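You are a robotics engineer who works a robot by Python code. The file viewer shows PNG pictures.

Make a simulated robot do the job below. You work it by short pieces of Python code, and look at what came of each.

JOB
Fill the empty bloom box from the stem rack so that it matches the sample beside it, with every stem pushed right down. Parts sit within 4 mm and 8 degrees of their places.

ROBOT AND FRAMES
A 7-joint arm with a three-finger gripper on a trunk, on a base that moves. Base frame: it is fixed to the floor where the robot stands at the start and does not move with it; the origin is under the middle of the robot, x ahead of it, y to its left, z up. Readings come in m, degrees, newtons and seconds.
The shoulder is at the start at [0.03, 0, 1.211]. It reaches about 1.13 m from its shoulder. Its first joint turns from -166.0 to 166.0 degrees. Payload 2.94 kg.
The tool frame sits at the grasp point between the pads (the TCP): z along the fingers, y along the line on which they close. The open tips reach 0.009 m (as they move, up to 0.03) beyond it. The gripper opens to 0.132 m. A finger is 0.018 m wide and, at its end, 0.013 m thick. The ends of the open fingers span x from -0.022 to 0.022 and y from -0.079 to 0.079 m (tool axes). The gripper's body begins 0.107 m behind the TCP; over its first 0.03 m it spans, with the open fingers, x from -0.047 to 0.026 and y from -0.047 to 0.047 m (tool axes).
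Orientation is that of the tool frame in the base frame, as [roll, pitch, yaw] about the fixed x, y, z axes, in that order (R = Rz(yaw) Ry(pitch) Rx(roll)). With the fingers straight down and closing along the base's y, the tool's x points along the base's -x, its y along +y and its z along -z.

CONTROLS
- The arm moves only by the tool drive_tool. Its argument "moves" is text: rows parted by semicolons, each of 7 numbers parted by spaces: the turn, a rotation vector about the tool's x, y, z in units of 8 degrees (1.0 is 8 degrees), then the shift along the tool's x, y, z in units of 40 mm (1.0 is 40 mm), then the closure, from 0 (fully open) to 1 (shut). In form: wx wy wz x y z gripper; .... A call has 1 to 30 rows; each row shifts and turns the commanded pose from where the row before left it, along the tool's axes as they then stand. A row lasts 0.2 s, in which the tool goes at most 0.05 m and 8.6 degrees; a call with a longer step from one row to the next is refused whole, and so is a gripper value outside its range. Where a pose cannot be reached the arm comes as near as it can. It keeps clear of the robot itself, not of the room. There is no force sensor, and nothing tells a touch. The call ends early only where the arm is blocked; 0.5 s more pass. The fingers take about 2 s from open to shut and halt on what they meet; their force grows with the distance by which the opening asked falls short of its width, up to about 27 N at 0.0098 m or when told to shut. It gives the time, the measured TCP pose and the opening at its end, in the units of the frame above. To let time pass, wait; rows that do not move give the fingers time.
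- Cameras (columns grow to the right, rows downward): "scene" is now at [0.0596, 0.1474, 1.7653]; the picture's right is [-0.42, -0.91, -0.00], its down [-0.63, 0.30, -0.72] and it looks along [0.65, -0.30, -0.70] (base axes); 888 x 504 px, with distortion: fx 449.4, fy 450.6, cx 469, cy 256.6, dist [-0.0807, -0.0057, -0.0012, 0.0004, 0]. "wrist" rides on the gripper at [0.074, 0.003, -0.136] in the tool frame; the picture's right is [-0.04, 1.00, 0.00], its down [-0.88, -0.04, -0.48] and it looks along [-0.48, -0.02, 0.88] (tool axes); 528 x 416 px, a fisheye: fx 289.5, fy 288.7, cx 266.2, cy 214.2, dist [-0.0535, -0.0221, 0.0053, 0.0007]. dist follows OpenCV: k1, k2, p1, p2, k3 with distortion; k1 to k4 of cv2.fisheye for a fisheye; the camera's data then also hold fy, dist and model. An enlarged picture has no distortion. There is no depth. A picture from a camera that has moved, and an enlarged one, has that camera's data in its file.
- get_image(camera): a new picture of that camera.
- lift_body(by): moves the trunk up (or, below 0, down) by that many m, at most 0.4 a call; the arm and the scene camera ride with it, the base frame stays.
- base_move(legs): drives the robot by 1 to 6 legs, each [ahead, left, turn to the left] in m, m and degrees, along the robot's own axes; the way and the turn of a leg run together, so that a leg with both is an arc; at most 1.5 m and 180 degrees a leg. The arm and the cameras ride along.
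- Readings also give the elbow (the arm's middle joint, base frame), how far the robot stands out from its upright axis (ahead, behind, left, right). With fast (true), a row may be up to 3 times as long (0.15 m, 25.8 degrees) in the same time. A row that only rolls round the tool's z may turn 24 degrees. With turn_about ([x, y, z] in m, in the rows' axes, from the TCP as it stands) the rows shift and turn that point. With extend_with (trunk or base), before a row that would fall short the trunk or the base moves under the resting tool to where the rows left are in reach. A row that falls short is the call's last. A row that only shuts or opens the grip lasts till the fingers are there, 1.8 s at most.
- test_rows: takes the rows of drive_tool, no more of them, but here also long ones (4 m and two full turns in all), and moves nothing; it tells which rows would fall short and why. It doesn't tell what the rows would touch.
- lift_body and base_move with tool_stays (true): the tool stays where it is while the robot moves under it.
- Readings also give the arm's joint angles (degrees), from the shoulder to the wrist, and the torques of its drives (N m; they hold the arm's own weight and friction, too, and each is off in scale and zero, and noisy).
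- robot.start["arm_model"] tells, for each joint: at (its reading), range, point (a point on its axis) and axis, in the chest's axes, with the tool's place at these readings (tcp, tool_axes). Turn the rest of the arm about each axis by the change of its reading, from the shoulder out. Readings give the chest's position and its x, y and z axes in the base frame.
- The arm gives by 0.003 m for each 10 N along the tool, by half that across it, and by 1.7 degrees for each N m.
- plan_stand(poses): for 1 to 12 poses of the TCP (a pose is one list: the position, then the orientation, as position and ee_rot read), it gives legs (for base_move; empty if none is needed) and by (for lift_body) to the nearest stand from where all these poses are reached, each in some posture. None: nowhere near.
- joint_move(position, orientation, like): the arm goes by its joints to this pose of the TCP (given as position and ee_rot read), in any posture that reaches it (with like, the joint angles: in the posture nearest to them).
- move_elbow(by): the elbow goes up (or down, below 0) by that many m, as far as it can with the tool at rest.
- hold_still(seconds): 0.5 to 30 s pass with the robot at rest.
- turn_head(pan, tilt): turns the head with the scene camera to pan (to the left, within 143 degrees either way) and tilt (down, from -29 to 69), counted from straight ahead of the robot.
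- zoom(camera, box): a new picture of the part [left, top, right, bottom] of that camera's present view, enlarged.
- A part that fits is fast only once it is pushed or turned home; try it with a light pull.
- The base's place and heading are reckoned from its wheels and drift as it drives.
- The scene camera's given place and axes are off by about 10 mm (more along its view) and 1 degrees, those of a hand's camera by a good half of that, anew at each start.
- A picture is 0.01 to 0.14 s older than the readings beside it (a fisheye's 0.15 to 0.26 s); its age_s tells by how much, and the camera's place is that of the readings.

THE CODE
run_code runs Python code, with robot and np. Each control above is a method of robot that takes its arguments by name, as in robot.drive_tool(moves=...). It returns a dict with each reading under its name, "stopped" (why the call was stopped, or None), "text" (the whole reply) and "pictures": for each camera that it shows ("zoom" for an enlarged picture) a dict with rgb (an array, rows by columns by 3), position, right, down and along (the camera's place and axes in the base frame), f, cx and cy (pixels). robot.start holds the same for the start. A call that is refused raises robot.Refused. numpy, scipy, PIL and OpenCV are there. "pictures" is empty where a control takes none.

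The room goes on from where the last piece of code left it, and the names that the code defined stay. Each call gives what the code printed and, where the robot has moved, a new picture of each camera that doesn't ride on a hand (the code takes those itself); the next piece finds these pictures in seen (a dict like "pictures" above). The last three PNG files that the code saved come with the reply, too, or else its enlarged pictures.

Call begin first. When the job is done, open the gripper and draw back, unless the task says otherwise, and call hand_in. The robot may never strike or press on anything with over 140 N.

Request:
begin()

```text
The code runs in /workdir/runs/start0.
clock: 0.0
position: [0.3828, -0.3902, 1.0738]
ee_rot: [-179.9, -0.1, -179.9]
width: 0.1318
joint angles: [48.1, 10.2, 21.7, 101.5, 0.0, 46.5, -48.1]
joint torques: [0.18, -18.19, -15.82, -9.28, -0.32, -0.07, -0.09]
elbow: [0.1565, -0.1448, 1.5994]
trunk travel left (down, up): [-0.275, 0.265]
robot x, y, heading: [0.003, -0.0033, -0.3]
stands out: [0.448, 0.27, 0.27, 0.479]
chest position: [0.004, -0.0017, 1.2098]
chest axes: [[1.0, 0.0, -0.003], [0.0, 1.0, 0.0019], [0.003, -0.0019, 1.0]]
head pan, tilt: [-25.0, 44.0]
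at 0 s; pictures: scene
```

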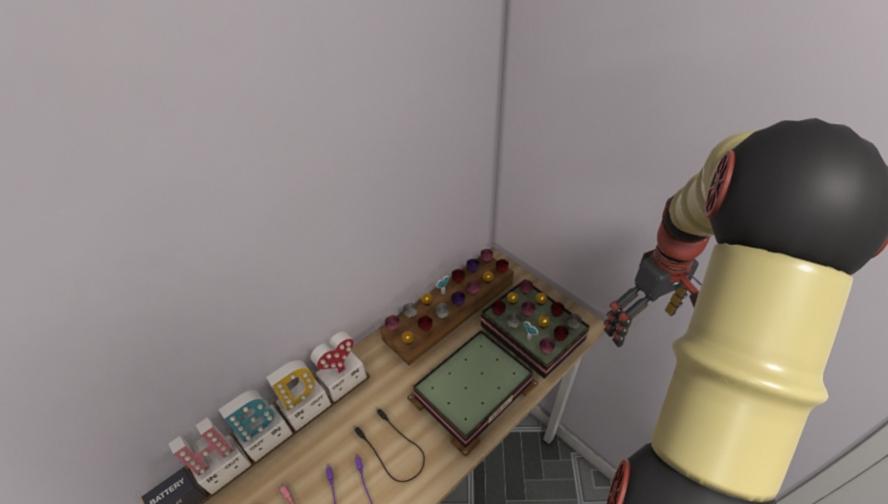

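```python
from PIL import Image
import json
def sv(p,name):
    Image.fromarray(p['rgb']).save(name)
def info(p):
    return {k:(v if k!='rgb' else v.shape) for k,v in p.items()}
print({k:(v if k!='pictures' else {c:info(p) for c,p in v.items()}) for k,v in robot.start.items()})
z=robot.zoom(camera='scene',box=[370,230,620,470])
print(z['text'])
sv(z['pictures']['zoom'],'z1.png')
print(info(z['pictures']['zoom']))
w=robot.get_image(camera='wrist')
sv(w['pictures']['wrist'],'w.png')
print(info(w['pictures']['wrist']))
```

```text
{'stopped': None, 'text': 'clock: 0.0\nposition: [0.3828, -0.3902, 1.0738]\nee_rot: [-179.9, -0.1, -179.9]\nwidth: 0.1318\njoint angles: [48.1, 10.2, 21.7, 101.5, 0.0, 46.5, -48.1]\njoint torques: [0.18, -18.19, -15.82, -9.28, -0.32, -0.07, -0.09]\nelbow: [0.1565, -0.1448, 1.5994]\ntrunk travel left (down, up): [-0.275, 0.265]\nrobot x, y, heading: [0.003, -0.0033, -0.3]\nstands out: [0.448, 0.27, 0.27, 0.479]\nchest position: [0.004, -0.0017, 1.2098]\nchest axes: [[1.0, 0.0, -0.003], [0.0, 1.0, 0.0019], [0.003, -0.0019, 1.0]]\nhead pan, tilt: [-25.0, 44.0]', 'clock': 0.0, 'position': [0.3828, -0.3902, 1.0738], 'ee_rot': [-179.9, -0.1, -179.9], 'width': 0.1318, 'joint angles': [48.1, 10.2, 21.7, 101.5, 0.0, 46.5, -48.1], 'joint torques': [0.18, -18.19, -15.82, -9.28, -0.32, -0.07, -0.09], 'elbow': [0.1565, -0.1448, 1.5994], 'trunk travel left (down, up)': [-0.275, 0.265], 'robot x, y, heading': [0.003, -0.0033, -0.3], 'stands out': [0.448, 0.27, 0.27, 0.479], 'chest position': [0.004, -0.0017, 1.2098], 'chest axes': [[1.0, 0.0, -0.003], [0.0, 1.0, 0.0019], [0.003, -0.0019, 1.0]], 'head pan, tilt': [-25.0, 44.0], 'pictures': {'scene': {'position': array([0.0596, 0.1474, 1.7653]), 'right': array([-4.232e-01, -9.060e-01, -4.000e-04]), 'down': array([-0.6316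,  0.2953, -0.7168]), 'along': array([ 0.6496, -0.3031, -0.6972]), 'f': 449.4, 'cx': 469.0, 'cy': 256.6, 'fy': 450.6, 'dist': array([-0.0807, -0.0057, -0.0012,  0.0004,  0.    ]), 'model': 'radial', 'age_s': 0.037, 'rgb': (504, 888, 3)}, 'wrist': {'position': array([ 0.3084, -0.3871,  1.2117]), 'right': array([ 4.410e-02,  9.991e-01, -8.000e-04]), 'down': array([ 0.879 , -0.0384,  0.4752]), 'along': array([ 0.4747, -0.0218, -0.8798]), 'f': 289.5, 'cx': 266.2, 'cy': 214.2, 'fy': 288.7, 'dist': array([-0.0535, -0.0221,  0.0053,  0.0007]), 'model': 'fisheye', 'age_s': 0.239, 'rgb': (416, 528, 3)}}, 'arm_model': {'at': [48.09, 10.2, 21.74, 101.45, 0.05, 46.48, -48.12], 'range': [[-164.0, 164.0], [-84.0, 118.0], [-26.0, 95.0], [2.0, 147.0], [-164.0, 164.0], [-115.0, 115.0], [-172.0, 172.0]], 'point': [[0.0269, 0.0019, -0.1768], [0.0263, 0.0023, 0.0012], [0.0521, -0.0268, 0.2214], [0.1541, -0.1408, 0.3896], [0.2375, -0.2336, 0.3295], [0.3743, -0.3857, 0.1374], [0.3747, -0.386, 0.0674]], 'axis': [[0.003, -0.0019, -1.0], [0.7442, 0.6679, 0.001], [0.7442, 0.6679, 0.001], [0.7442, 0.6679, 0.001], [0.4874, -0.5421, -0.6845], [0.7446, 0.6675, 0.0016], [0.005, -0.0031, -1.0]], 'slides': [False, False, False, False, False, False, False], 'tcp': [0.3757, -0.3866, -0.1306], 'tool_axes': [[-1.0, 0.0001, -0.005], [0.0001, 1.0, -0.0031], [0.005, -0.0031, -1.0]]}}
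2.05 times; it has an f, cx and cy of its own
{'position': array([0.0596, 0.1474, 1.7653]), 'right': array([-4.232e-01, -9.060e-01, -4.000e-04]), 'down': array([-0.6316,  0.2953, -0.7168]), 'along': array([ 0.6496, -0.3031, -0.6972]), 'f': 919.9, 'cx': 388.5, 'cy': 54.6, 'age_s': 0.037, 'rgb': (505, 888, 3)}
{'position': array([ 0.3084, -0.3871,  1.2117]), 'right': array([ 4.410e-02,  9.991e-01, -8.000e-04]), 'down': array([ 0.879 , -0.0384,  0.4752]), 'along': array([ 0.4747, -0.0218, -0.8798]), 'f': 289.5, 'cx': 266.2, 'cy': 214.2, 'fy': 288.7, 'dist': array([-0.0535, -0.0221,  0.0053,  0.0007]), 'model': 'fisheye', 'age_s': 0.239, 'rgb': (416, 528, 3)}
at 0 s; pictures: z1.png, w.png
```

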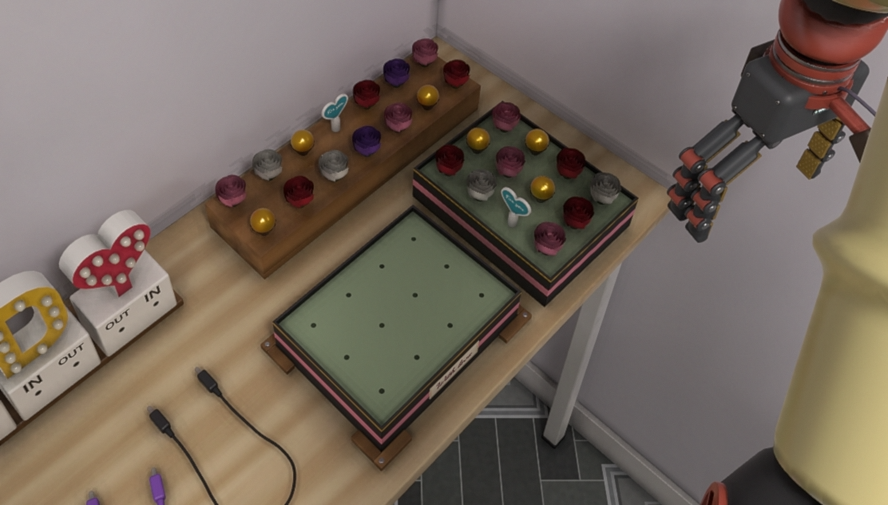

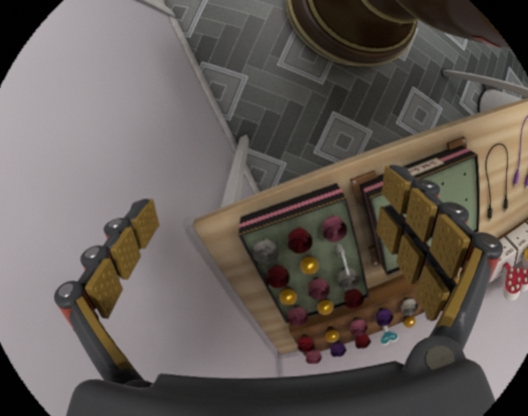

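```python
Z={}
for n,b in [('sample',[472,275,600,380]),('box',[400,325,545,460]),('rack',[375,240,520,365])]:
    z=robot.zoom(camera='scene',box=b); print(z['text'])
    Z[n]=z['pictures']['zoom']; sv(Z[n],n+'.png'); print(info(Z[n]))
```

```text
4.73 times; it has an f, cx and cy of its own
{'position': array([0.0596, 0.1474, 1.7653]), 'right': array([-4.232e-01, -9.060e-01, -4.000e-04]), 'down': array([-0.6316,  0.2953, -0.7168]), 'along': array([ 0.6496, -0.3031, -0.6972]), 'f': 2127.3, 'cx': 122.4, 'cy': -86.8, 'age_s': 0.037, 'rgb': (505, 888, 3)}
3.63 times; it has an f, cx and cy of its own
{'position': array([0.0596, 0.1474, 1.7653]), 'right': array([-4.232e-01, -9.060e-01, -4.000e-04]), 'down': array([-0.6316,  0.2953, -0.7168]), 'along': array([ 0.6496, -0.3031, -0.6972]), 'f': 1632.2, 'cx': 431.0, 'cy': -248.4, 'age_s': 0.037, 'rgb': (505, 888, 3)}
4.01 times; it has an f, cx and cy of its own
{'position': array([0.0596, 0.1474, 1.7653]), 'right': array([-4.232e-01, -9.060e-01, -4.000e-04]), 'down': array([-0.6316,  0.2953, -0.7168]), 'along': array([ 0.6496, -0.3031, -0.6972]), 'f': 1802.8, 'cx': 531.3, 'cy': 66.5, 'age_s': 0.037, 'rgb': (505, 888, 3)}
at 0 s; pictures: sample.png, box.png, rack.png
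```

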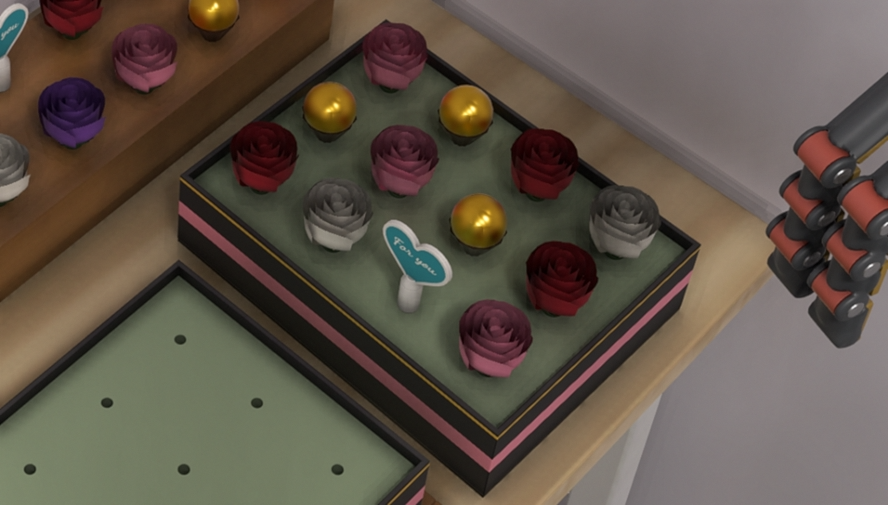

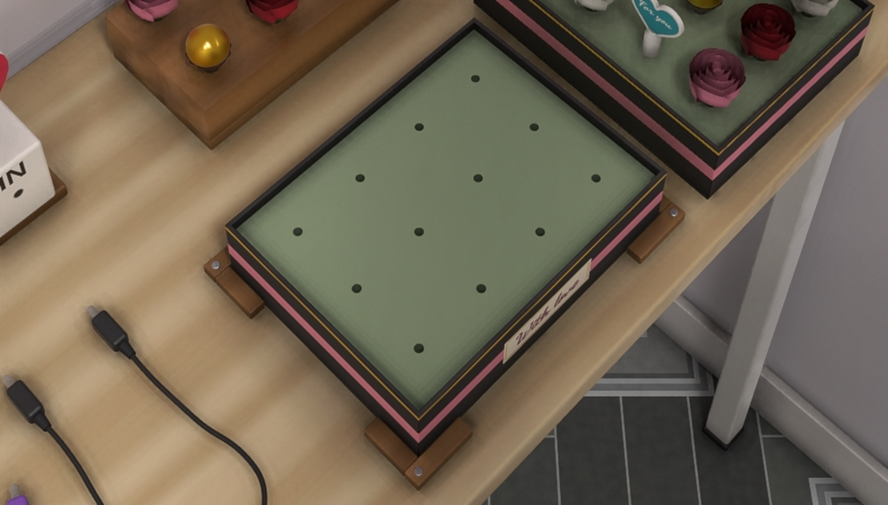

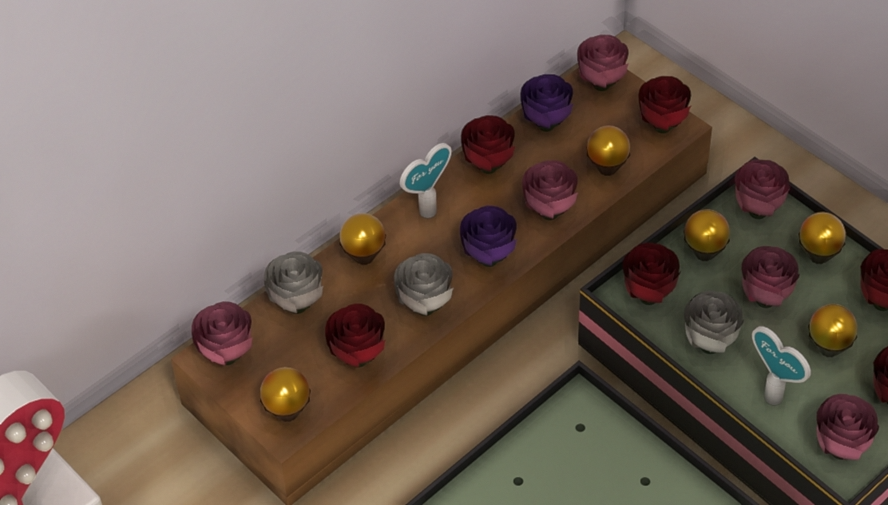

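```python
import cv2
from scipy.spatial.transform import Rotation as Rot
from scipy.optimize import least_squares
def camR(p): return np.stack([p['right'],p['down'],p['along']],1)
def ray_c(p,uv):
    uv=np.array(uv,float).reshape(-1,1,2)
    K=np.array([[p['f'],0,p['cx']],[0,p.get('fy',p['f']),p['cy']],[0,0,1]])
    m=p.get('model')
    if m=='fisheye': n=cv2.fisheye.undistortPoints(uv,K,np.array(p['dist']))
    elif m=='radial': n=cv2.undistortPoints(uv,K,np.array(p['dist']))
    else: n=cv2.undistortPoints(uv,K,np.zeros(5))
    n=n.reshape(-1,2); d=np.c_[n,np.ones(len(n))]
    return d/np.linalg.norm(d,axis=1,keepdims=True)
def ray(p,uv): return ray_c(p,uv)@camR(p).T
def proj_c(p,Pc):
    Pc=np.array(Pc,float).reshape(-1,3)
    K=np.array([[p['f'],0,p['cx']],[0,p.get('fy',p['f']),p['cy']],[0,0,1]])
    m=p.get('model')
    if m=='fisheye':
        r=np.linalg.norm(Pc[:,:2],axis=1); th=np.arctan2(r,Pc[:,2]); k=p['dist']
        td=th*(1+k[0]*th**2+k[1]*th**4+k[2]*th**6+k[3]*th**8)
        n=Pc[:,:2]*(td/np.maximum(r,1e-9))[:,None]
        return n*[K[0,0],K[1,1]]+[K[0,2],K[1,2]]
    d=np.array(p['dist']) if m=='radial' else np.zeros(5)
    return cv2.projectPoints(Pc,np.zeros(3),np.zeros(3),K,d)[0].reshape(-1,2)
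def proj(p,P):
    return proj_c(p,(np.array(P,float).reshape(-1,3)-p['position'])@camR(p))
def onz(p,uv,z):
    d=ray(p,uv); t=(z-p['position'][2])/d[:,2]
    return p['position']+d*t[:,None]
def tri(obs):
    A=np.zeros((3,3));b=np.zeros(3)
    L=[]
    for p,uv in obs:
        d=ray(p,uv)[0];M=np.eye(3)-np.outer(d,d);A+=M;b+=M@p['position'];L.append((M,p['position']))
    X=np.linalg.solve(A,b)
    return X,[round(float(np.linalg.norm(M@(X-o))),4) for M,o in L]
np.set_printoptions(precision=4,suppress=True,linewidth=150)
W0=w['pictures']['wrist']
for a,b in [((478,220),(310,265)),((330,107),(325,307)),((466,110),(288,297)),((494,338),(333,229)),((623,220),(264,251))]:
    print(tri([(Z['sample'],a),(W0,b)]))
print(tri([(Z['rack'],(608,146)),(W0,(332,336))]))
print(tri([(Z['sample'],(790,228)),(W0,(187,222))]))
```

```text
(array([ 0.619 , -0.3281,  0.8355]), [0.0062, 0.0062])
(array([ 0.7243, -0.2935,  0.8371]), [0.0048, 0.0048])
(array([ 0.6929, -0.3652,  0.8332]), [0.0042, 0.0042])
(array([ 0.5478, -0.2943,  0.8388]), [0.0066, 0.0066])
(array([ 0.5901, -0.4042,  0.8284]), [0.0057, 0.0057])
(array([ 0.8229, -0.2681,  0.8376]), [0.0043, 0.0043])
(array([ 0.6084, -0.5693,  0.7001]), [0.011, 0.011])
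at 0 s; pictures: none, as the robot has not moved
```

```python
S0=robot.start['pictures']['scene']
for z in (0.73,0.75):
    print('table',z,onz(Z['rack'],[(626,32),(60,425)],z),onz(Z['sample'],[(775,222)],z),onz(Z['box'],[(490,495),(840,108)],z))
print('sample rim',onz(Z['sample'],[(387,20),(180,178),(497,435),(699,243)],0.81))
print('box rim',onz(Z['box'],[(476,20),(226,227),(420,419),(666,173)],0.81))
holes_px=[(475,78),(419,127),(360,178),(297,231),(534,127),(478,178),(419,231),(356,288),(596,178),(540,231),(481,288),(419,348)]
print(onz(Z['box'],holes_px,0.80))
print('floor/wall',onz(S0,[(560,432),(600,468),(535,405)],0.0))
r=robot.turn_head(pan=-50,tilt=50)
print(r['text'])
```

```text
table 0.73 [[ 1.0282 -0.3924  0.73  ]
 [ 0.8421  0.1381  0.73  ]] [[ 0.6127 -0.5479  0.73  ]] [[ 0.4102 -0.0562  0.73  ]
 [ 0.5515 -0.4172  0.73  ]]
table 0.75 [[ 1.0095 -0.3819  0.75  ]
 [ 0.827   0.1383  0.75  ]] [[ 0.602  -0.5344  0.75  ]] [[ 0.4034 -0.0523  0.75  ]
 [ 0.542  -0.4063  0.75  ]]
sample rim [[ 0.796  -0.375   0.81  ]
 [ 0.7393 -0.2059  0.81  ]
 [ 0.5193 -0.2795  0.81  ]
 [ 0.576  -0.4468  0.81  ]]
box rim [[ 0.6855 -0.1802  0.81  ]
 [ 0.6067  0.0385  0.81  ]
 [ 0.4399 -0.0226  0.81  ]
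 [ 0.5204 -0.2395  0.81  ]]
[[ 0.6475 -0.1609  0.8   ]
 [ 0.6278 -0.1085  0.8   ]
 [ 0.6086 -0.0562  0.8   ]
 [ 0.5901 -0.0036  0.8   ]
 [ 0.5944 -0.18    0.8   ]
 [ 0.5752 -0.1277  0.8   ]
 [ 0.5564 -0.0756  0.8   ]
 [ 0.5372 -0.0228  0.8   ]
 [ 0.5418 -0.1992  0.8   ]
 [ 0.5231 -0.147   0.8   ]
 [ 0.5036 -0.0946  0.8   ]
 [ 0.4842 -0.0424  0.8   ]]
floor/wall [[ 0.6211 -0.523   0.    ]
 [ 0.4281 -0.5834  0.    ]
 [ 0.769  -0.4922  0.    ]]
clock: 1.3
position: [0.383, -0.3902, 1.0734]
ee_rot: [180.0, -0.1, -179.9]
width: 0.1318
joint angles: [48.1, 10.3, 21.7, 101.4, 0.0, 46.5, -48.1]
joint torques: [0.03, -17.78, -16.76, -8.78, -0.28, -0.07, -0.12]
elbow: [0.1565, -0.1448, 1.5994]
trunk travel left (down, up): [-0.275, 0.265]
robot x, y, heading: [0.003, -0.0033, -0.3]
stands out: [0.448, 0.27, 0.27, 0.479]
chest position: [0.004, -0.0017, 1.2098]
chest axes: [[1.0, 0.0, -0.003], [0.0, 1.0, 0.0019], [0.003, -0.0019, 1.0]]
head pan, tilt: [-50.0, 50.0]
at 1 s; pictures: scene
```

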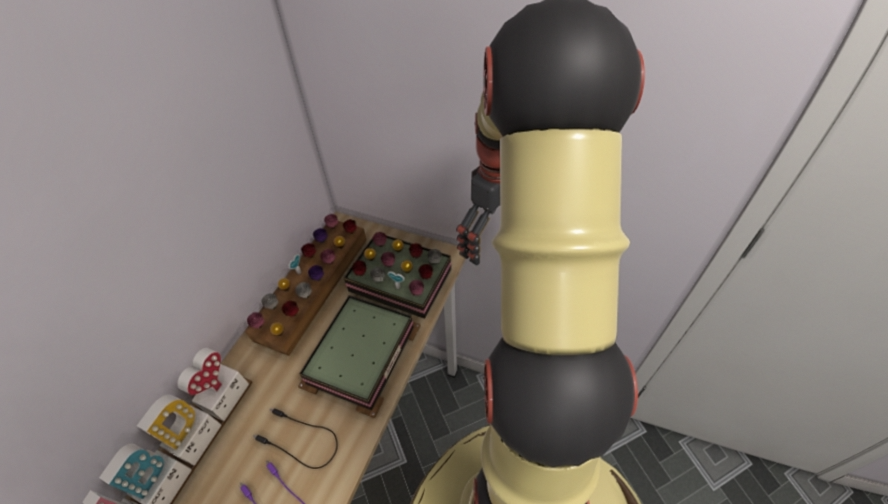

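```python
TH=np.radians(20.0)
U=np.array([np.cos(TH),np.sin(TH),0]);V=np.array([-np.sin(TH),np.cos(TH),0]);EZ=np.array([0,0,1.])
TB=np.stack([U,V,EZ],1)
def T(u,v,z): return TB@np.array([u,v,z],float)
def toT(P): return np.array(P)@TB
def Rd(phi):
    a=np.radians(phi); x=np.array([np.cos(a),np.sin(a),0]); z=np.array([0,0,-1.])
    return np.stack([x,np.cross(z,x),z],1)
def poseof(r): return np.array(r['position']),Rot.from_euler('xyz',r['ee_rot'],degrees=True).as_matrix()
ST={'r':r,'g':0.0}
def rows_to(p0,R0,p1,R1,g,step=0.035,rstep=7.0,n=None):
    rv=Rot.from_matrix(R0.T@R1).as_rotvec()
    if n is None: n=int(max(1,np.ceil(np.linalg.norm(p1-p0)/step),np.ceil(np.degrees(np.linalg.norm(rv))/rstep)))
    out=[];R=R0.copy()
    for i in range(n):
        d=R.T@(p1-p0)/n
        out.append(list(np.degrees(rv/n)/8)+list(d/0.04)+[g])
        R=R@Rot.from_rotvec(rv/n).as_matrix()
    return out
def fmt(rows): return '; '.join(' '.join('%.5f'%x for x in r) for r in rows)
def drive(rows,**k):
    for i in range(0,len(rows),30):
        r=robot.drive_tool(moves=fmt(rows[i:i+30]),**k); ST['r']=r
        if r['stopped']: print('STOPPED',r['stopped']); break
    return r
def cur(): return poseof(ST['r'])
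def goto(p,R=None,g=None,step=0.035,rstep=7.0,verbose=True,**k):
    p0,R0=cur()
    if R is None: R=R0
    if g is None: g=ST['g']
    ST['g']=g
    r=drive(rows_to(p0,R0,np.array(p,float),R,g,step,rstep),**k)
    p1,R1=cur()
    if verbose: print('at',toT(p1),'err',toT(p1-p),'rot err',np.degrees(Rot.from_matrix(R1@R.T).as_rotvec()).round(2),'w',r['width'],'j',r['joint angles'])
    return r
WP=[]
def snap(name=None,cam='wrist',scale=2):
    r=robot.get_image(camera=cam); p=r['pictures'][cam]
    p['tcp'],p['Rt']=cur(); p['width']=ST['r']['width']
    if cam=='wrist': WP.append(p)
    if name: Image.fromarray(p['rgb']).resize((p['rgb'].shape[1]*scale,p['rgb'].shape[0]*scale),Image.BICUBIC).save(name)
    return p
r=robot.turn_head(pan=-25,tilt=52); ST['r']=r
r=goto(T(0.42,-0.45,1.03),Rd(200))
print(r['text'])
p=snap('w1.png'); print(info(p))
```

```text
at [ 0.418  -0.4508  1.0318] err [-0.002  -0.0008  0.0018] rot err [-0.29  0.21  0.1 ] w 0.1318 j [28.5, 19.9, 21.8, 92.2, -0.2, 45.9, -48.5]
clock: 4.2
position: [0.547, -0.2806, 1.0318]
ee_rot: [-179.8, -0.3, -159.9]
width: 0.1318
joint angles: [28.5, 19.9, 21.8, 92.2, -0.2, 45.9, -48.5]
joint torques: [0.84, -22.86, -16.3, -8.46, -0.41, -0.21, -0.09]
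elbow: [0.2573, -0.1231, 1.5627]
joints allow a turn about the tool's z of: [220.0, -120.0]
trunk travel left (down, up): [-0.275, 0.265]
robot x, y, heading: [0.003, -0.0033, -0.3]
stands out: [0.613, 0.27, 0.272, 0.365]
chest position: [0.0079, -0.0003, 1.21]
chest axes: [[1.0, -0.0001, -0.0054], [0.0001, 1.0, 0.0006], [0.0054, -0.0006, 1.0]]
head pan, tilt: [-25.0, 52.0]
{'position': array([ 0.4765, -0.3022,  1.1677]), 'right': array([-0.3021,  0.9533, -0.0032]), 'down': array([0.8402, 0.2678, 0.4716]), 'along': array([ 0.4505,  0.1397, -0.8818]), 'f': 289.5, 'cx': 266.2, 'cy': 214.2, 'fy': 288.7, 'dist': array([-0.0535, -0.0221,  0.0053,  0.0007]), 'model': 'fisheye', 'age_s': 0.229, 'rgb': (416, 528, 3), 'tcp': array([ 0.547 , -0.2806,  1.0318]), 'Rt': array([[-0.9391, -0.3437, -0.0037],
       [-0.3437,  0.9391, -0.0051],
       [ 0.0052, -0.0035, -1.    ]]), 'width': 0.1318}
at 4 s; pictures: scene, w1.png
```

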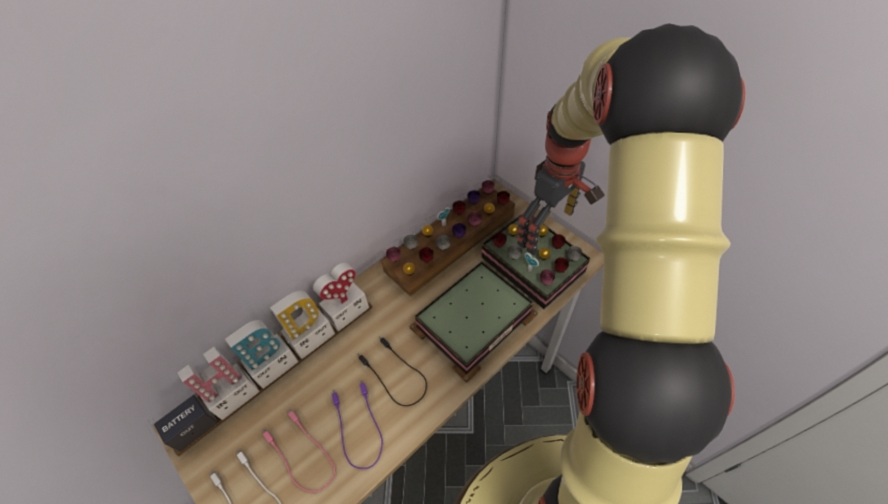

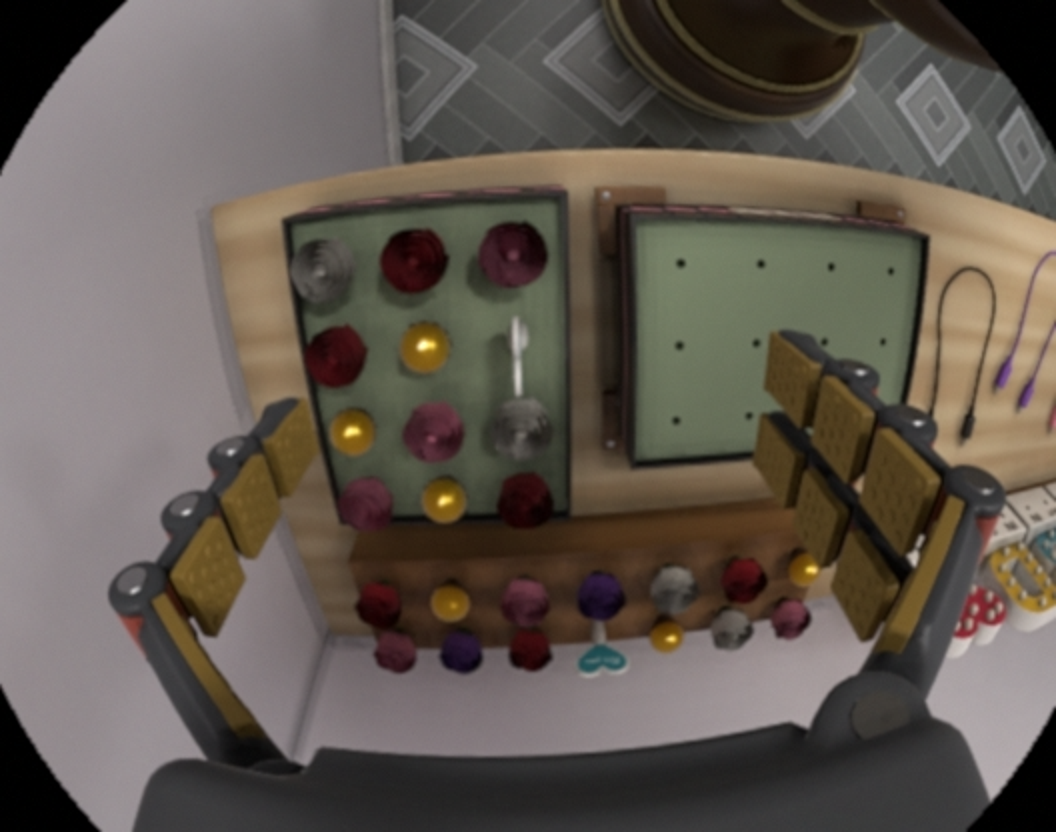

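```python
goto(T(0.42,-0.58,1.0),Rd(200)); snap('w2.png')
goto(T(0.48,-0.30,0.97),Rd(200)); snap('w3.png')
z=robot.zoom(camera='scene',box=[400,130,660,330]); Z['s2']=z['pictures']['zoom']; sv(Z['s2'],'z2.png')
```

```text
at [ 0.4183 -0.579   0.9985] err [-0.0017  0.001  -0.0015] rot err [ 0.42 -0.27 -0.1 ] w 0.1318 j [35.8, 35.3, 17.9, 75.1, 0.6, 51.5, -56.1]
at [ 0.4826 -0.296   0.9718] err [0.0026 0.004  0.0018] rot err [ 0.01 -0.32 -0.2 ] w 0.1318 j [12.4, 17.1, 28.1, 98.7, 0.2, 35.6, -32.4]
at 9 s; pictures: scene, w2.png, w3.png, z2.png
```

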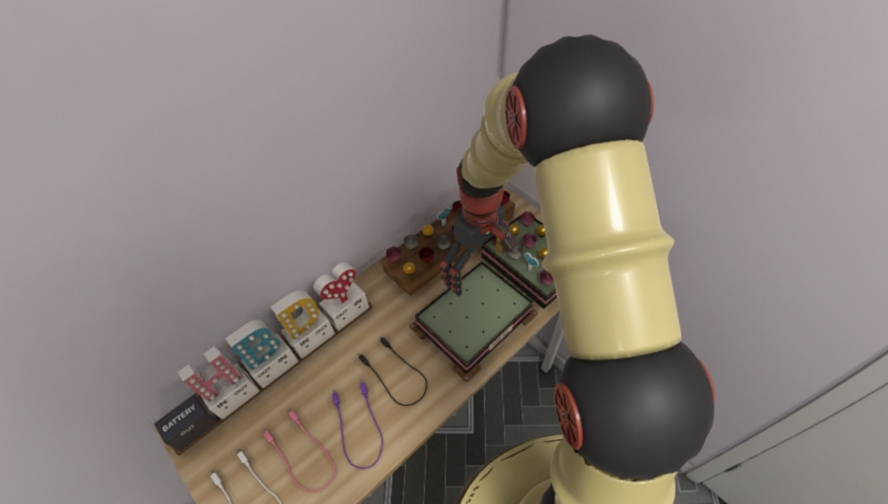

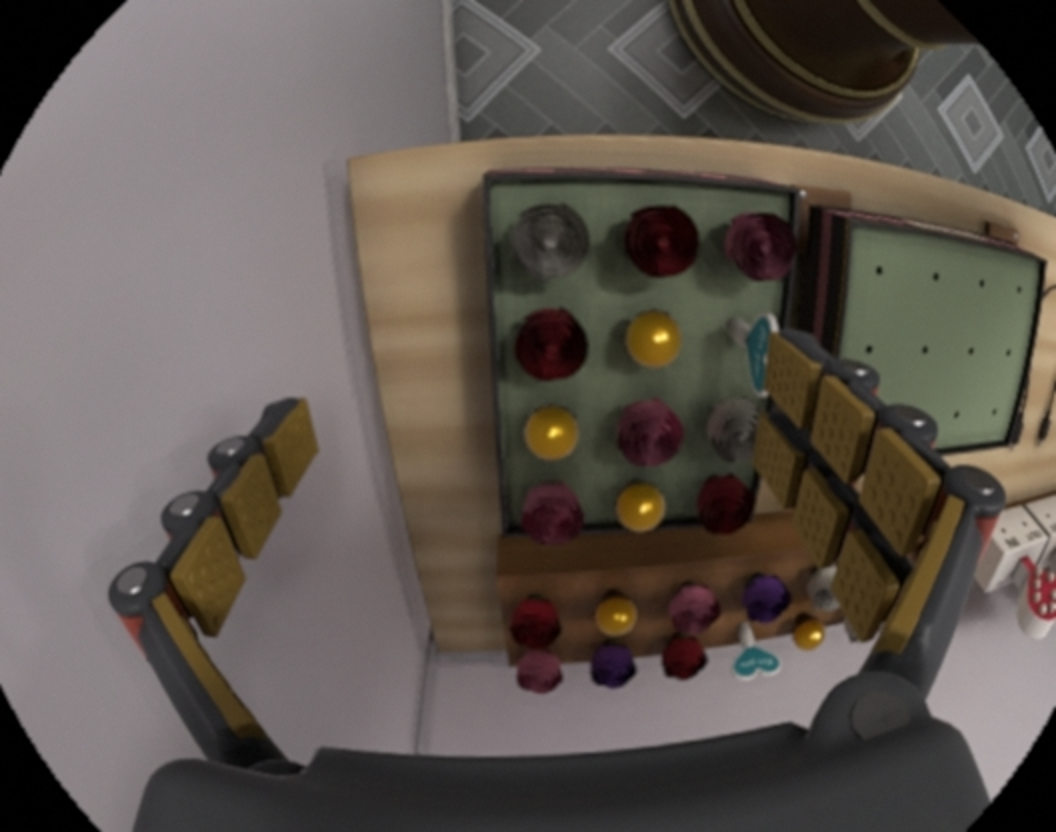

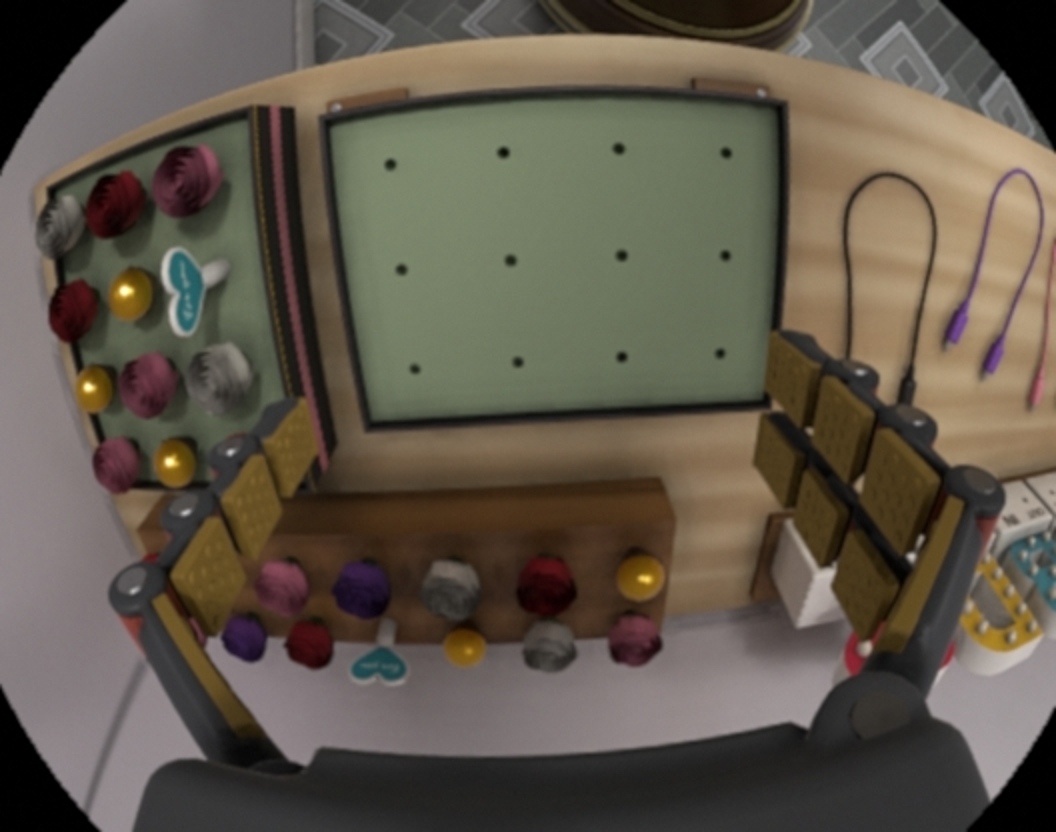

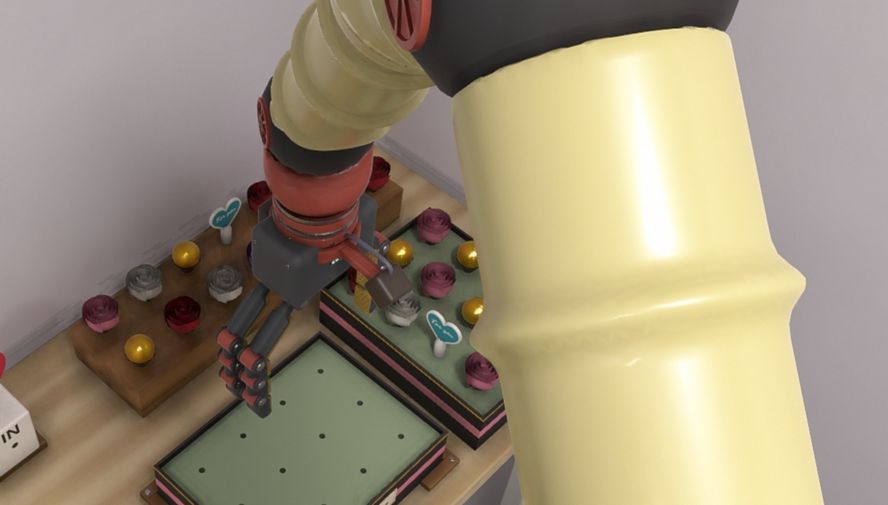

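```python
def h(x,y): return ((x+0.5)/2-0.5,(y+0.5)/2-0.5)
def tt(obs):
    X,e=tri(obs); return toT(X),e
W1,W2,W3=WP[:3]
print('table corner',tt([(W1,h(214,208)),(W2,h(349,160)),(W3,h(36,186))]))
print('table far corner',tt([(W1,h(330,635)),(W2,h(437,652))]))
print('sample rim near right',tt([(W1,h(284,219)),(W2,h(484,175)),(W3,h(46,190))]))
print('sample rim near left',tt([(W1,h(568,193)),(W2,h(798,188)),(W3,h(252,107))]))
print('hole',tt([(W1,h(681,263)),(W2,h(879,270)),(W3,h(391,164))]))
print('hole',tt([(W1,h(891,271)),(W2,h(1019,289)),(W3,h(726,153))]))
print('hole',tt([(W1,h(676,420)),(W3,h(415,369))]))
print('floor-wall',toT(onz(W2,[h(455,20),h(460,130)],0)),toT(onz(W1,[h(392,20),h(402,150)],0)))
print(ST['r']['position'],ST['r']['ee_rot'],ST['r']['chest position'])
for i in range(3):
    r=robot.hold_still(seconds=1.0); print(r['position'],r['ee_rot'],r['chest position'],r['joint angles'])
ST['r']=r
for i in range(2):
    r=drive([[0,0,0,0,0,0,0]]); print(r['position'],r['ee_rot'],r['chest position'],r['joint angles'])
```

```text
table corner (array([ 0.3478, -0.6851,  0.7868]), [0.0059, 0.0045, 0.0015])
table far corner (array([ 0.8125, -0.6954,  0.7598]), [0.0036, 0.0036])
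sample rim near right (array([ 0.3647, -0.5983,  0.8468]), [0.0045, 0.0048, 0.001])
sample rim near left (array([ 0.3672, -0.4306,  0.8395]), [0.0037, 0.0037, 0.0005])
hole (array([ 0.4121, -0.3621,  0.8295]), [0.0026, 0.0028, 0.0004])
hole (array([ 0.4106, -0.197 ,  0.8225]), [0.0015, 0.0023, 0.0008])
hole (array([ 0.5198, -0.3605,  0.8343]), [0.0001, 0.0001])
floor-wall [[ 0.0645 -0.7093  0.    ]
 [ 0.3069 -0.7103  0.    ]] [[ 0.021  -0.7211  0.    ]
 [ 0.3227 -0.7124  0.    ]]
[0.5547, -0.1131, 0.9718] [-179.9, 0.3, -160.2] [0.0051, -0.0004, 1.2112]
[0.5546, -0.113, 0.9719] [-179.9, 0.2, -160.2] [0.0052, -0.0004, 1.2112] [12.4, 17.1, 28.1, 98.7, 0.2, 35.6, -32.4]
[0.5546, -0.113, 0.9719] [-179.9, 0.2, -160.2] [0.0052, -0.0004, 1.2112] [12.4, 17.1, 28.1, 98.7, 0.2, 35.6, -32.4]
[0.5546, -0.113, 0.9719] [-179.9, 0.2, -160.2] [0.0052, -0.0004, 1.2112] [12.4, 17.1, 28.1, 98.7, 0.2, 35.6, -32.4]
[0.5546, -0.113, 0.9719] [-179.9, 0.2, -160.2] [0.0052, -0.0004, 1.2112] [12.4, 17.1, 28.1, 98.7, 0.2, 35.6, -32.4]
[0.5546, -0.113, 0.9719] [-179.9, 0.2, -160.2] [0.0052, -0.0004, 1.2112] [12.4, 17.1, 28.1, 98.7, 0.2, 35.6, -32.4]
at 13 s; pictures: scene
```

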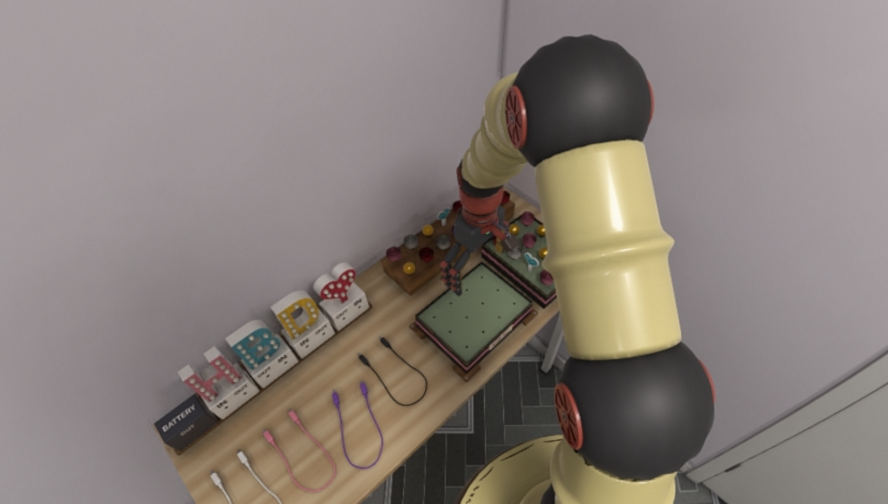

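```python
ST['cp'],ST['cR']=cur()
LOG=[]
def go(p,R=None,g=None,step=0.035,rstep=7.0,verbose=True,n=None,**k):
    p0,R0=ST['cp'],ST['cR']; p=np.array(p,float)
    if R is None: R=R0
    if g is None: g=ST['g']
    ST['g']=g
    r=drive(rows_to(p0,R0,p,R,g,step,rstep,n),**k)
    ST['cp'],ST['cR']=p.copy(),R.copy()
    p1,R1=cur()
    if verbose: print('at',toT(p1),'err mm',(toT(p1-p)*1000).round(1),'rot',toT(np.degrees(Rot.from_matrix(R1@R.T).as_rotvec())).round(2),'w',r['width'],'j',r['joint angles'],'ch',r['chest position'])
    return r
def snap(name=None,cam='wrist',scale=2):
    r=robot.get_image(camera=cam); p=r['pictures'][cam]
    p['tcp'],p['Rt']=cur(); p['width']=ST['r']['width']; p['cp']=ST['cp'].copy(); p['cR']=ST['cR'].copy(); p['r']={k:v for k,v in ST['r'].items() if k!='pictures'}
    if cam=='wrist': WP.append(p)
    if name: Image.fromarray(p['rgb']).resize((p['rgb'].shape[1]*scale,p['rgb'].shape[0]*scale),Image.BICUBIC).save(name)
    return p
CAL=[]
for (u,v,z,ph) in [(0.48,-0.28,0.97,200),(0.52,-0.28,0.92,200),(0.48,-0.28,0.97,200),(0.52,-0.24,0.97,200),(0.52,-0.32,0.97,200),(0.48,-0.28,0.97,200),(0.50,-0.28,1.04,200),(0.48,-0.28,0.97,200)]:
    go(T(u,v,z),Rd(ph)); robot.hold_still(seconds=0.5); CAL.append(snap())
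snap('w1.png')
```

```text
at [ 0.4787 -0.282   0.9704] err mm [-1.3 -2.   0.4] rot [-0.   0.1  0. ] w 0.1318 j [11.2, 16.3, 28.6, 100.0, 0.1, 35.1, -31.4] ch [0.0051, 0.001, 1.2099]
at [ 0.5206 -0.2848  0.9193] err mm [ 0.6 -4.8 -0.7] rot [ 0.1  0.3 -0. ] w 0.1318 j [9.2, 24.4, 29.1, 93.2, 0.1, 33.2, -29.4] ch [0.0086, 0.0013, 1.2108]
at [ 0.4783 -0.2851  0.9701] err mm [-1.7 -5.1  0.1] rot [-0.   0.1  0.1] w 0.1318 j [11.4, 16.2, 28.8, 99.6, -0.2, 35.3, -31.3] ch [0.0048, 0.0008, 1.2102]
at [ 0.5188 -0.246   0.9722] err mm [-1.2 -6.   2.2] rot [-0.   0.3  0.2] w 0.1318 j [5.6, 18.2, 28.0, 97.0, -0.2, 36.8, -25.6] ch [0.0061, -0.0003, 1.21]
at [ 0.5211 -0.3246  0.9715] err mm [ 1.1 -4.6  1.5] rot [-0.   0.2  0.2] w 0.1318 j [12.6, 22.5, 26.4, 91.3, -0.1, 39.7, -32.5] ch [0.0056, -0.0004, 1.2113]
at [ 0.4785 -0.2839  0.971 ] err mm [-1.5 -3.9  1. ] rot [-0.   0.2  0.2] w 0.1318 j [11.3, 15.9, 29.2, 99.4, -0.1, 35.4, -31.2] ch [0.0056, -0.0003, 1.2108]
at [ 0.5006 -0.2837  1.0398] err mm [ 0.6 -3.7 -0.2] rot [-0.   0.3  0.2] w 0.1318 j [10.2, 13.2, 25.1, 97.4, -0.1, 44.2, -30.2] ch [0.0057, -0.0003, 1.2108]
at [ 0.4801 -0.2836  0.9716] err mm [ 0.1 -3.6  1.6] rot [-0.   0.2  0.2] w 0.1318 j [11.3, 15.8, 29.4, 99.2, -0.1, 35.5, -31.2] ch [0.0056, -0.0003, 1.2109]
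at 27 s; pictures: scene, w1.png
```

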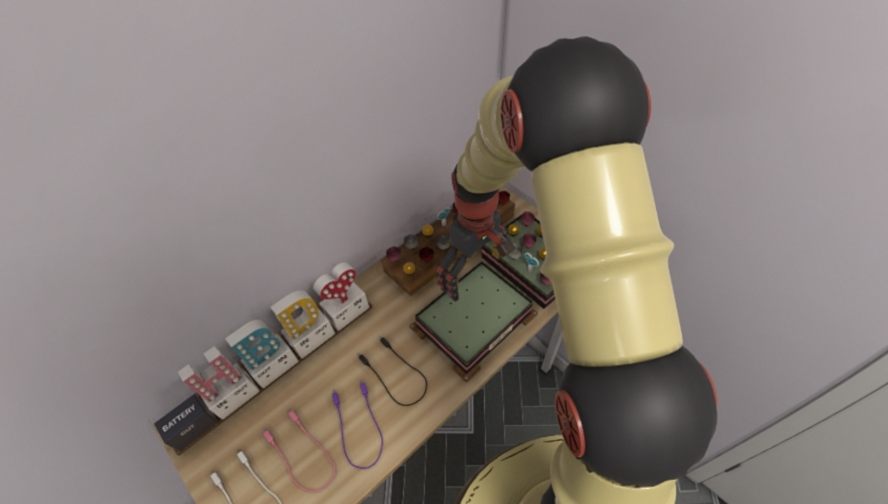

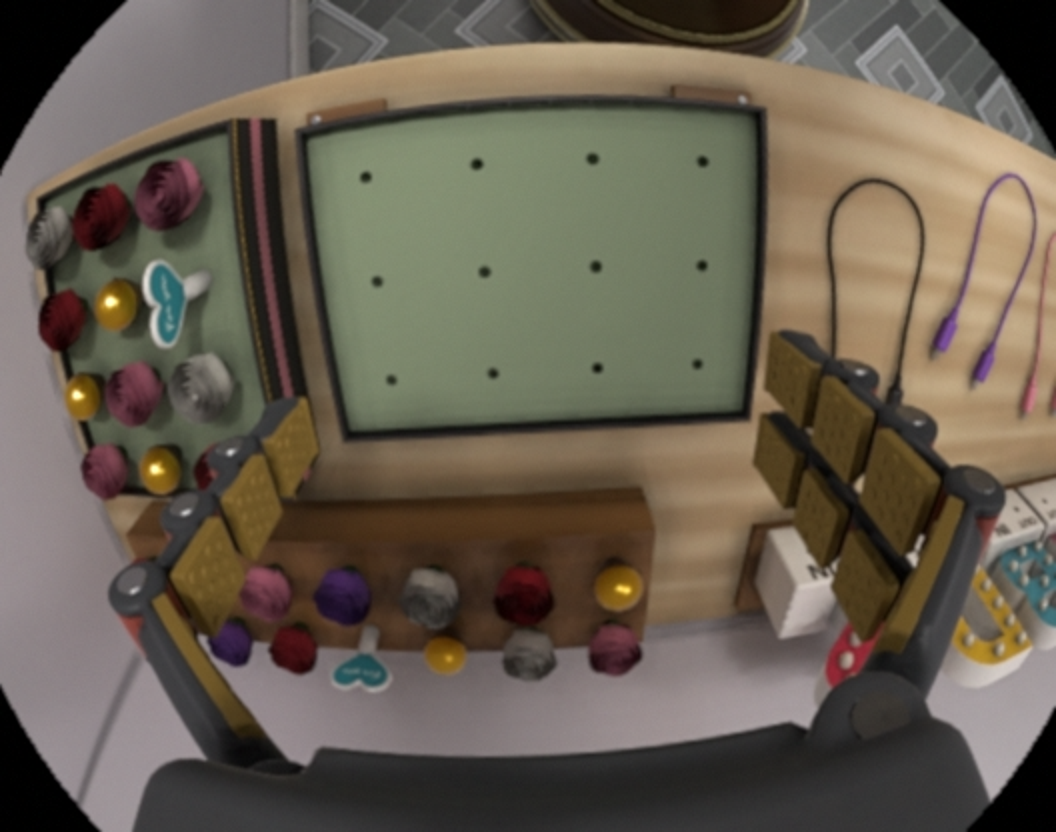

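```python
ST['cp']=ST['cp']+T(-0.0005,-0.0043,0.0007); ST['cR']=Rot.from_rotvec(T(0,np.radians(0.2),np.radians(0.15))).as_matrix()@ST['cR']
def Rtilt(phi,ty=0,tx=0): return Rd(phi)@Rot.from_rotvec([np.radians(tx),np.radians(ty),0]).as_matrix()
for (u,v,z,R) in [(0.50,-0.26,0.95,Rd(245)),(0.47,-0.24,0.95,Rd(290)),(0.47,-0.26,1.0,Rd(290)),(0.50,-0.30,0.95,Rd(155)),(0.47,-0.32,0.95,Rd(110)),(0.47,-0.30,1.0,Rd(110)),(0.50,-0.28,0.95,Rtilt(200,15)),(0.50,-0.28,0.95,Rtilt(200,-15)),(0.50,-0.28,0.95,Rtilt(200,0,15)),(0.50,-0.28,0.95,Rtilt(200,0,-15)),(0.52,-0.28,0.90,Rd(200)),(0.48,-0.28,0.97,Rd(200))]:
    go(T(u,v,z),R); ST['r']=robot.hold_still(seconds=0.5); CAL.append(snap())
def sheet(ps,name,cols=3,scale=1):
    ims=[p['rgb'] if isinstance(p,dict) else p for p in ps]
    H,W_=ims[0].shape[:2]; rows=(len(ims)+cols-1)//cols
    out=np.zeros((rows*H,cols*W_,3),np.uint8)
    for i,im in enumerate(ims): out[i//cols*H:(i//cols+1)*H,i%cols*W_:(i%cols+1)*W_]=im
    if scale!=1: out=cv2.resize(out,None,fx=scale,fy=scale,interpolation=cv2.INTER_CUBIC)
    Image.fromarray(out).save(name)
sheet(CAL[8:],'sheet.png',4)
```

```text
at [ 0.501  -0.2587  0.9498] err mm [ 1.   1.3 -0.2] rot [ 0.14  0.28 -0.  ] w 0.1318 j [8.0, 18.1, 30.3, 97.7, 0.1, 33.8, -73.1] ch [0.0059, 0.0001, 1.2108]
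at [ 0.4717 -0.238   0.9505] err mm [1.7 2.  0.5] rot [-0.1  0.2 -0. ] w 0.1318 j [7.3, 14.5, 32.3, 102.6, -0.4, 30.3, -116.9] ch [0.0044, 0.001, 1.2162]
at [ 0.4703 -0.2596  1.0021] err mm [0.3 0.4 2.1] rot [ 0.   0.1 -0.1] w 0.1318 j [9.4, 11.4, 29.3, 102.5, -0.2, 36.6, -119.1] ch [0.005, 0.0012, 1.2149]
at [ 0.5012 -0.298   0.9488] err mm [ 1.2  2.  -1.2] rot [ 0.07 -0.07  0.  ] w 0.1318 j [11.6, 20.3, 30.4, 94.4, 0.1, 34.7, 13.4] ch [0.006, 0.0008, 1.2148]
at [ 0.47   -0.3198  0.9488] err mm [-0.   0.2 -1.2] rot [ 0.2 -0.1  0.1] w 0.1318 j [15.2, 18.7, 31.3, 96.2, 0.5, 33.7, 54.4] ch [0.0056, 0.0005, 1.2148]
at [ 0.4699 -0.3001  0.9997] err mm [-0.1 -0.1 -0.3] rot [ 0.2 -0.1  0.1] w 0.1318 j [13.6, 13.6, 29.4, 98.6, 0.4, 38.2, 56.0] ch [0.0057, 0.0004, 1.2161]
at [ 0.5002 -0.2797  0.9505] err mm [0.2 0.3 0.5] rot [ 0.1  -0.2  -0.03] w 0.1318 j [6.6, 27.5, 26.8, 87.3, -8.2, 51.7, -20.8] ch [0.0064, 0.0003, 1.2159]
at [ 0.5002 -0.2795  0.9499] err mm [ 0.2  0.5 -0.1] rot [-0.19  0.   -0.05] w 0.1318 j [13.8, 10.8, 38.5, 100.9, 25.8, 18.8, -57.5] ch [0.0052, 0.0004, 1.215]
at [ 0.5007 -0.2801  0.9489] err mm [ 0.7 -0.1 -1.1] rot [-0.   0.3  0. ] w 0.1318 j [3.0, 15.9, 34.1, 98.8, -30.3, 28.5, 3.4] ch [0.0065, -0.0001, 1.2151]
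at [ 0.5008 -0.2806  0.9493] err mm [ 0.8 -0.6 -0.7] rot [ 0.1 -0.   0. ] w 0.1318 j [15.9, 25.9, 26.0, 92.2, 17.3, 45.8, -49.1] ch [0.0065, -0.0004, 1.2159]
at [ 0.5191 -0.2805  0.8974] err mm [-0.9 -0.5 -2.6] rot [ 0.   0.2 -0.3] w 0.1318 j [8.9, 27.2, 28.8, 93.5, 0.2, 30.4, -28.8] ch [0.0056, 0.0015, 1.2156]
at [ 0.4803 -0.2794  0.9688] err mm [ 0.3  0.6 -1.2] rot [ 0.1 -0.1 -0.2] w 0.1318 j [10.9, 17.4, 27.8, 100.6, 0.4, 34.0, -31.0] ch [0.0037, 0.0006, 1.2151]
at 58 s; pictures: scene
```

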